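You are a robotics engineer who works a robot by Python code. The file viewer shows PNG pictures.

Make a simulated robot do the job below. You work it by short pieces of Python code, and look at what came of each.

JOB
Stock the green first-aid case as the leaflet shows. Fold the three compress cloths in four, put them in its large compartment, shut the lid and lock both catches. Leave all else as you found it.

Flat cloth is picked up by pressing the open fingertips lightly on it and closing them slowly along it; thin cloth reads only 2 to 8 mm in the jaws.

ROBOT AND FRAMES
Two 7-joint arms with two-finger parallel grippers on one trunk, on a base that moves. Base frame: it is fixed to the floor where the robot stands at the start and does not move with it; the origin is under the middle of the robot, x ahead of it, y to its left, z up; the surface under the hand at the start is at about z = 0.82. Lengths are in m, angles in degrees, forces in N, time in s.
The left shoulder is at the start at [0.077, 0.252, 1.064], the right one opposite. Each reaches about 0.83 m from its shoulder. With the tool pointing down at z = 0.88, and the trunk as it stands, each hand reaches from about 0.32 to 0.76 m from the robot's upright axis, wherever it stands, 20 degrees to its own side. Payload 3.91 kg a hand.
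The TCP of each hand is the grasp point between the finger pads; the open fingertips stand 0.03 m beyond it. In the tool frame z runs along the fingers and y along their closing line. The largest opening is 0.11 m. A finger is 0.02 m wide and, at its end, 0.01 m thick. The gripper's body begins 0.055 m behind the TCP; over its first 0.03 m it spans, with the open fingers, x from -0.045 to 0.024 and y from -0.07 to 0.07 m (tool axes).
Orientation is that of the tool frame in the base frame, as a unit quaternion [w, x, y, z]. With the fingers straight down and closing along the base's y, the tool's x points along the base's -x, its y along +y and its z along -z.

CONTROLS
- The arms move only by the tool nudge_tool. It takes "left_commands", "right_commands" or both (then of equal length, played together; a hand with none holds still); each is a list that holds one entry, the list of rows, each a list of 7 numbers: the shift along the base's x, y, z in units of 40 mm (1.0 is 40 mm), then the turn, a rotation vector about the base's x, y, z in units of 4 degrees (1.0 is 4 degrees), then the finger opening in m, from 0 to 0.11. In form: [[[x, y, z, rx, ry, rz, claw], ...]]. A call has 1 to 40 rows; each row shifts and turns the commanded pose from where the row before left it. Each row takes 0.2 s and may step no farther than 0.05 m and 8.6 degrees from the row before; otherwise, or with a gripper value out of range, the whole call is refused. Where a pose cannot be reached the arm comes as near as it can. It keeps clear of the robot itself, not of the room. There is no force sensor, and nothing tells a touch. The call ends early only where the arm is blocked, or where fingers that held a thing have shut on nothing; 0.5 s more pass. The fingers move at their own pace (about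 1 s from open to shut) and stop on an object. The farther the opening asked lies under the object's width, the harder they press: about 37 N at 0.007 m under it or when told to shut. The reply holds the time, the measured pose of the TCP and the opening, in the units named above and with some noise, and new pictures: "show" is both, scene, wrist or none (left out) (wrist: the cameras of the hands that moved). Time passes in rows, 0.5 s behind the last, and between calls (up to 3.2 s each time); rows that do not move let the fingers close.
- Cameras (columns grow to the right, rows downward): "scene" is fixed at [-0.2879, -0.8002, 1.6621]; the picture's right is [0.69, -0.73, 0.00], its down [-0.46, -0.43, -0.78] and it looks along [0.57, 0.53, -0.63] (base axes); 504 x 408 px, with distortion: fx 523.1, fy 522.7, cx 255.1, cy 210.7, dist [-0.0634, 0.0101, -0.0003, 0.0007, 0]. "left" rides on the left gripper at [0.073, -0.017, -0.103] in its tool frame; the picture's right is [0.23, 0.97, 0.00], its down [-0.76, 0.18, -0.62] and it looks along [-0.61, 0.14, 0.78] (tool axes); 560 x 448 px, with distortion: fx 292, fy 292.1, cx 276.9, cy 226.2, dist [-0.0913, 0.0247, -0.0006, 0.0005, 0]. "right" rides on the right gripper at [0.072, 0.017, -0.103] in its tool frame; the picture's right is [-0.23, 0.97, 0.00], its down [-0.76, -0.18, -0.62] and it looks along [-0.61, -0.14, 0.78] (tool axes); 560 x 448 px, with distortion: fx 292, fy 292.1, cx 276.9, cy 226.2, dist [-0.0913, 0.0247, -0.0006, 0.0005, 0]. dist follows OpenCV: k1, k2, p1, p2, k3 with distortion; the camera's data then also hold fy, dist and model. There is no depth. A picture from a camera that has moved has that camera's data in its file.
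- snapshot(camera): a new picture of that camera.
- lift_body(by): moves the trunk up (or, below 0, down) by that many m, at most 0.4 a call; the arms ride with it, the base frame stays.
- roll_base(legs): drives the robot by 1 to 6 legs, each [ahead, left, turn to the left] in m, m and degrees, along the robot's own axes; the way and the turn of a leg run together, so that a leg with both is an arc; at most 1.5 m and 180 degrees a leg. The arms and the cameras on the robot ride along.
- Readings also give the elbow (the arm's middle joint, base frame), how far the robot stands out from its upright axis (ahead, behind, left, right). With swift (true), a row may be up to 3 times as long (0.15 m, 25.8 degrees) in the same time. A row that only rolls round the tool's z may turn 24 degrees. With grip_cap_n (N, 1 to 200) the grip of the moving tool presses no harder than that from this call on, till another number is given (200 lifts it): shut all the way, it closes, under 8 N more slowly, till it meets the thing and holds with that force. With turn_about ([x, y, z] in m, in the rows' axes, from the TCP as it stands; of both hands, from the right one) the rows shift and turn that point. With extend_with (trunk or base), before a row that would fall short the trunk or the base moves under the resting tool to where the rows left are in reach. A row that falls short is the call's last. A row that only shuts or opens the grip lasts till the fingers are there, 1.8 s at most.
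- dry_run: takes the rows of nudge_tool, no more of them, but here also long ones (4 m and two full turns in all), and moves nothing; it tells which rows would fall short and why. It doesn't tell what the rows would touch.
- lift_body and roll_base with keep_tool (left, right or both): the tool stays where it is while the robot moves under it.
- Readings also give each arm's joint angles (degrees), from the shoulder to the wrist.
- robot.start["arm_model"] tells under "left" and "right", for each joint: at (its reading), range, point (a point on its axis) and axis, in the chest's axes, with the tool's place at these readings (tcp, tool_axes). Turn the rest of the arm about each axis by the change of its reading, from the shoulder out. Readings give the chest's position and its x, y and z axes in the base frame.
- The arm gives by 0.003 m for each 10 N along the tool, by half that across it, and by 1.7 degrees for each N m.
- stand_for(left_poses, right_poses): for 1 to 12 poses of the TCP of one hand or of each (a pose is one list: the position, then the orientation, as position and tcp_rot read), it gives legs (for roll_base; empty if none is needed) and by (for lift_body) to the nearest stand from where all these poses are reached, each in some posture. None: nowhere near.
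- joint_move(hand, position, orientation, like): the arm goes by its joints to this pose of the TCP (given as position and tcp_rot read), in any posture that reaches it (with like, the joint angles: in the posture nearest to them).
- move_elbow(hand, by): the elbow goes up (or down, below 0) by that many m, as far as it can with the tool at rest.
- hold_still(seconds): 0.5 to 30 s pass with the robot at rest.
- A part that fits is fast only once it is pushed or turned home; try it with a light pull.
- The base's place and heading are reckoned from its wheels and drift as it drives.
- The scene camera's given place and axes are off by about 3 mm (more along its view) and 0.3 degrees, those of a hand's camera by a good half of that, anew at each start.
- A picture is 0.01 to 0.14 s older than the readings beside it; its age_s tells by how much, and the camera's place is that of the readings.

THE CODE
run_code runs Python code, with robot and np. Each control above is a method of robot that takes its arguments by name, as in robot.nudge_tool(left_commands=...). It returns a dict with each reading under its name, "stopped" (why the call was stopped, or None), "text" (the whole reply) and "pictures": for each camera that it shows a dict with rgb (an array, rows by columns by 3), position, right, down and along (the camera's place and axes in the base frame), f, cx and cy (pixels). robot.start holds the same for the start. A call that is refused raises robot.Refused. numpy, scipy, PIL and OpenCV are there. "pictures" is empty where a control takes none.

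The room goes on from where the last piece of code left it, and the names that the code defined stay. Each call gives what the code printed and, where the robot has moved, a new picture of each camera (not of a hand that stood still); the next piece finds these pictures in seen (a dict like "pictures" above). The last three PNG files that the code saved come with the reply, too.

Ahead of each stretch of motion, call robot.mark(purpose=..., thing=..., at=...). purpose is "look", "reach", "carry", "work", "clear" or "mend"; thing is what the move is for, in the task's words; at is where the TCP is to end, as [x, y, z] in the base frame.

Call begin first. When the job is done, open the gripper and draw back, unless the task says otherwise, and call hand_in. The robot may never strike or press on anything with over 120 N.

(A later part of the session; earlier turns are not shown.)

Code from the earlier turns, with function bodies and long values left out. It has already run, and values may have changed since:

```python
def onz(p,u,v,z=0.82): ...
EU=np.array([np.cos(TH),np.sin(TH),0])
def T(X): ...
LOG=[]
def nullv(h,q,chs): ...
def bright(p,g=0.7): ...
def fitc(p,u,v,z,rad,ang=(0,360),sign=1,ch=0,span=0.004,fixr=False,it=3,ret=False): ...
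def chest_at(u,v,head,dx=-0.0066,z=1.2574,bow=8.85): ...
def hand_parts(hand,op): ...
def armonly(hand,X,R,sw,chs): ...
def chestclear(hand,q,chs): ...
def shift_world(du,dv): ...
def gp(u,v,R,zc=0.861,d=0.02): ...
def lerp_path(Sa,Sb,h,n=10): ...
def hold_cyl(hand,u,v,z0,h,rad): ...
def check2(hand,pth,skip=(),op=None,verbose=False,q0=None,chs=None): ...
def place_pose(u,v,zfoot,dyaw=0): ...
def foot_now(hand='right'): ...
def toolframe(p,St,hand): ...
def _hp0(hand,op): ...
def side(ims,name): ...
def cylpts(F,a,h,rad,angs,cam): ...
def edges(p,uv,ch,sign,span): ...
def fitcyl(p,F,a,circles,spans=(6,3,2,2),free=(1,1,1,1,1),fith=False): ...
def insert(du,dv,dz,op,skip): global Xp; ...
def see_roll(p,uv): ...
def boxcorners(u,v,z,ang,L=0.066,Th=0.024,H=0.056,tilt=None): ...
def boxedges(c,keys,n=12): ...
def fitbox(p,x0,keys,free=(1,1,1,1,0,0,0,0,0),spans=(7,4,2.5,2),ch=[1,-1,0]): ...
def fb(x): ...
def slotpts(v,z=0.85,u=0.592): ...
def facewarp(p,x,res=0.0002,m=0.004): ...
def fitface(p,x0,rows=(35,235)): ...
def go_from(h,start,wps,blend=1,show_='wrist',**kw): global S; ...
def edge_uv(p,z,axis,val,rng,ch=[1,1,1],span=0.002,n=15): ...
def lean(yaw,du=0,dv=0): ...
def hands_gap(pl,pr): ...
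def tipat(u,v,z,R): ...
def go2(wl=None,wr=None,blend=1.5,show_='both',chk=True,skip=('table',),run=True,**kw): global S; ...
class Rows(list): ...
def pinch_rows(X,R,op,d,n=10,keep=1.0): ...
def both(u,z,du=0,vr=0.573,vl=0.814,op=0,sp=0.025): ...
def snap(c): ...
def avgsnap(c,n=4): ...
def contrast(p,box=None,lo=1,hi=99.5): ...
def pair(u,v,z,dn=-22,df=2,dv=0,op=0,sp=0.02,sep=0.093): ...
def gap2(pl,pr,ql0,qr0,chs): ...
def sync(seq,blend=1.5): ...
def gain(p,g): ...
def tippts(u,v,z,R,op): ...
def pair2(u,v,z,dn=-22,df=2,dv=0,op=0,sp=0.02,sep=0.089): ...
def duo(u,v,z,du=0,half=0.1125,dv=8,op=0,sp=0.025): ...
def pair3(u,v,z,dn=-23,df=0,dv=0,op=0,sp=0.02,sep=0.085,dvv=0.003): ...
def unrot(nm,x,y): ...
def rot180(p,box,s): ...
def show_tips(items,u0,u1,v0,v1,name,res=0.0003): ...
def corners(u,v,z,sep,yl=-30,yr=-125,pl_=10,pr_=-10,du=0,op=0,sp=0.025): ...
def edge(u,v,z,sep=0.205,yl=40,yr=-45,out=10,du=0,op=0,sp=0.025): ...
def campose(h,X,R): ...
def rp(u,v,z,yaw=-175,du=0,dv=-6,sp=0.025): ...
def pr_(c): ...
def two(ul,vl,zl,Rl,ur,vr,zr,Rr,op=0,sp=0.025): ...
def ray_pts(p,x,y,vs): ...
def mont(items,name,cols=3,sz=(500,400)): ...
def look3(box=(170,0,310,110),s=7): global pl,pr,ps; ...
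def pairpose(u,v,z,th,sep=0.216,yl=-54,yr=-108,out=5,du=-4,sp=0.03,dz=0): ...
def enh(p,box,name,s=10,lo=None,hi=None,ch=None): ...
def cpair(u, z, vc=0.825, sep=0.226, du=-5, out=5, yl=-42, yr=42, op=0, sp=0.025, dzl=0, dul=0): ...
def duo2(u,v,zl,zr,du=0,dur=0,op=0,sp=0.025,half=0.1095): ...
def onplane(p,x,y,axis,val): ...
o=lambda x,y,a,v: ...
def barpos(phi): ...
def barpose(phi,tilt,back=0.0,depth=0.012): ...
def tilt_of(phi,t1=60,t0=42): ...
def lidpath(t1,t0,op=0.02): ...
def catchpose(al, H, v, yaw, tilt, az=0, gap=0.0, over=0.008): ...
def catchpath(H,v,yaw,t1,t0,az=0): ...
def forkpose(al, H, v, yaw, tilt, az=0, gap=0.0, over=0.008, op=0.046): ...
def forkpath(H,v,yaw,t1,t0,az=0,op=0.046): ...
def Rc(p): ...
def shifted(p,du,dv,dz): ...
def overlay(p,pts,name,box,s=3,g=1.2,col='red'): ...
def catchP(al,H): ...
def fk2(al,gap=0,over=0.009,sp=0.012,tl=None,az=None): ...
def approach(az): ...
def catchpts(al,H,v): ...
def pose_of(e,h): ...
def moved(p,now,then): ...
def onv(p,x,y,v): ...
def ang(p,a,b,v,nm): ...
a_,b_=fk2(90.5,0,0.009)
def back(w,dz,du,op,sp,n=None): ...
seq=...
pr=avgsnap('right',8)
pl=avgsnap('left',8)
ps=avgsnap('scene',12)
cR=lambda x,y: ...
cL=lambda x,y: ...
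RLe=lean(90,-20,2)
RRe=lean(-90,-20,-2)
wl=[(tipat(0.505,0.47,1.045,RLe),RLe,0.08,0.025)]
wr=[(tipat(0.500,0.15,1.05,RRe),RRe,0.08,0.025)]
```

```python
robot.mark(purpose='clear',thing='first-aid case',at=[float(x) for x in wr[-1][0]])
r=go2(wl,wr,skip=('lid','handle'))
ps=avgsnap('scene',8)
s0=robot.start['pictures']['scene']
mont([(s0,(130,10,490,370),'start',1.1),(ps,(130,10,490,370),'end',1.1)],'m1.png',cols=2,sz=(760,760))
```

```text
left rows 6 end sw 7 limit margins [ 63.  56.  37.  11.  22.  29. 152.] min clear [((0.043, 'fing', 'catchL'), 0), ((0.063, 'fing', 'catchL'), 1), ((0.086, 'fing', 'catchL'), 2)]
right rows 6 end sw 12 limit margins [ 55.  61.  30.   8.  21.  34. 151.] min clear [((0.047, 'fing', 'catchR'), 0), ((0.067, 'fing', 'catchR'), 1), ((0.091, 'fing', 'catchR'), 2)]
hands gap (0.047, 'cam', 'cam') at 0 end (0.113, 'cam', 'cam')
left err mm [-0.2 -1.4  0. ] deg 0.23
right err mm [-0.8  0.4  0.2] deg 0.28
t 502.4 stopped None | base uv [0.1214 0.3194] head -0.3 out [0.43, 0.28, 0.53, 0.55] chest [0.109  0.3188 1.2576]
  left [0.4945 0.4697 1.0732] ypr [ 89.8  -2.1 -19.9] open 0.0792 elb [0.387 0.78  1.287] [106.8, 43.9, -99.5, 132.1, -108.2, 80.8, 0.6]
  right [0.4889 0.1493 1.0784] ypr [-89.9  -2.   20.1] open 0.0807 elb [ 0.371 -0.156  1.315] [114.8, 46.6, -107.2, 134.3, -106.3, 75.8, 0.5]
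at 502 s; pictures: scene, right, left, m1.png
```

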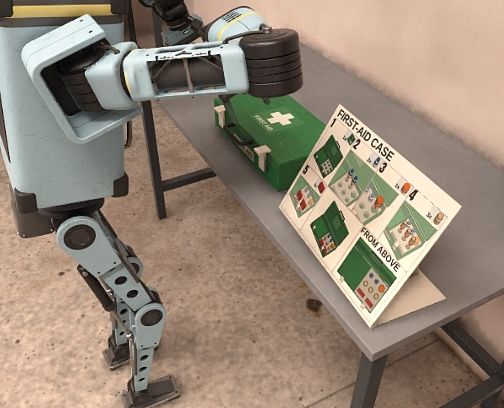

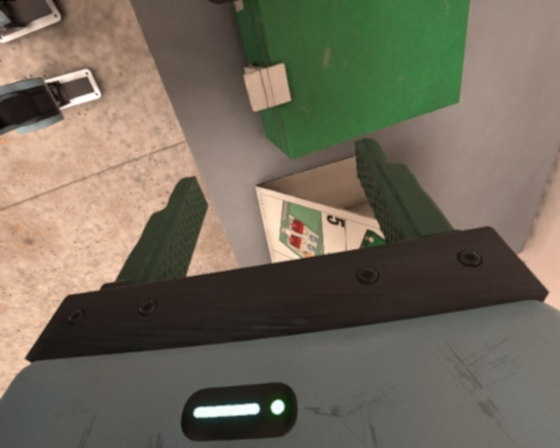

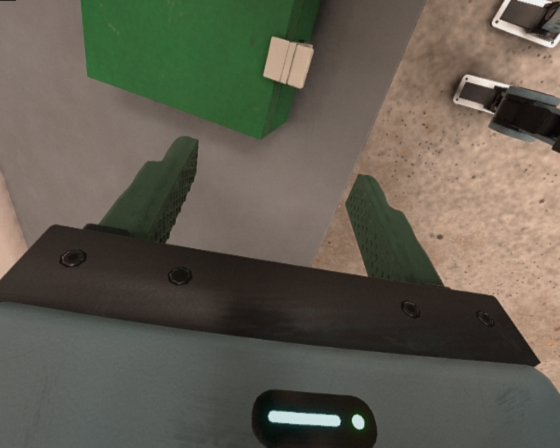

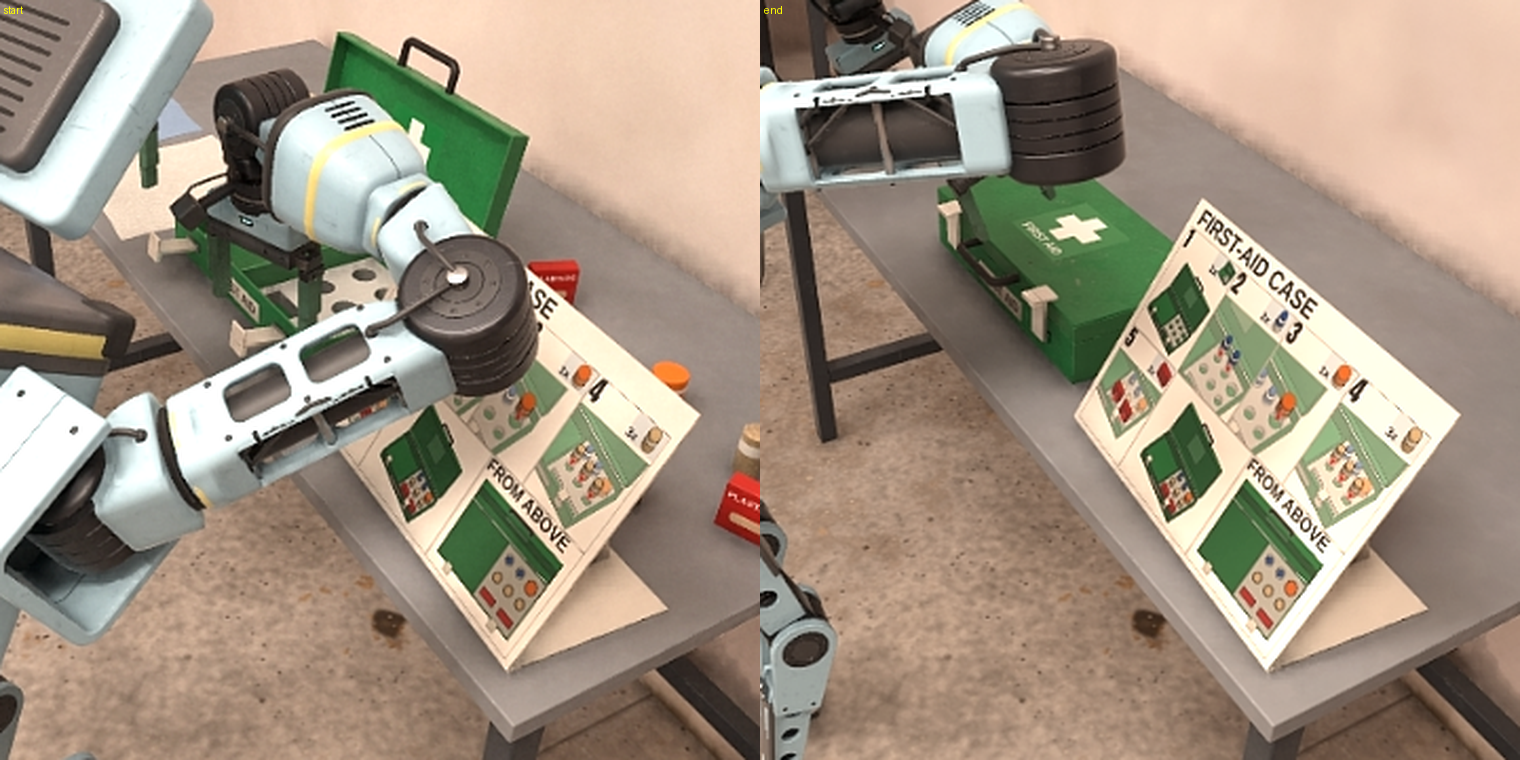

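Request:
hand_in()

```text
Handed in.
```

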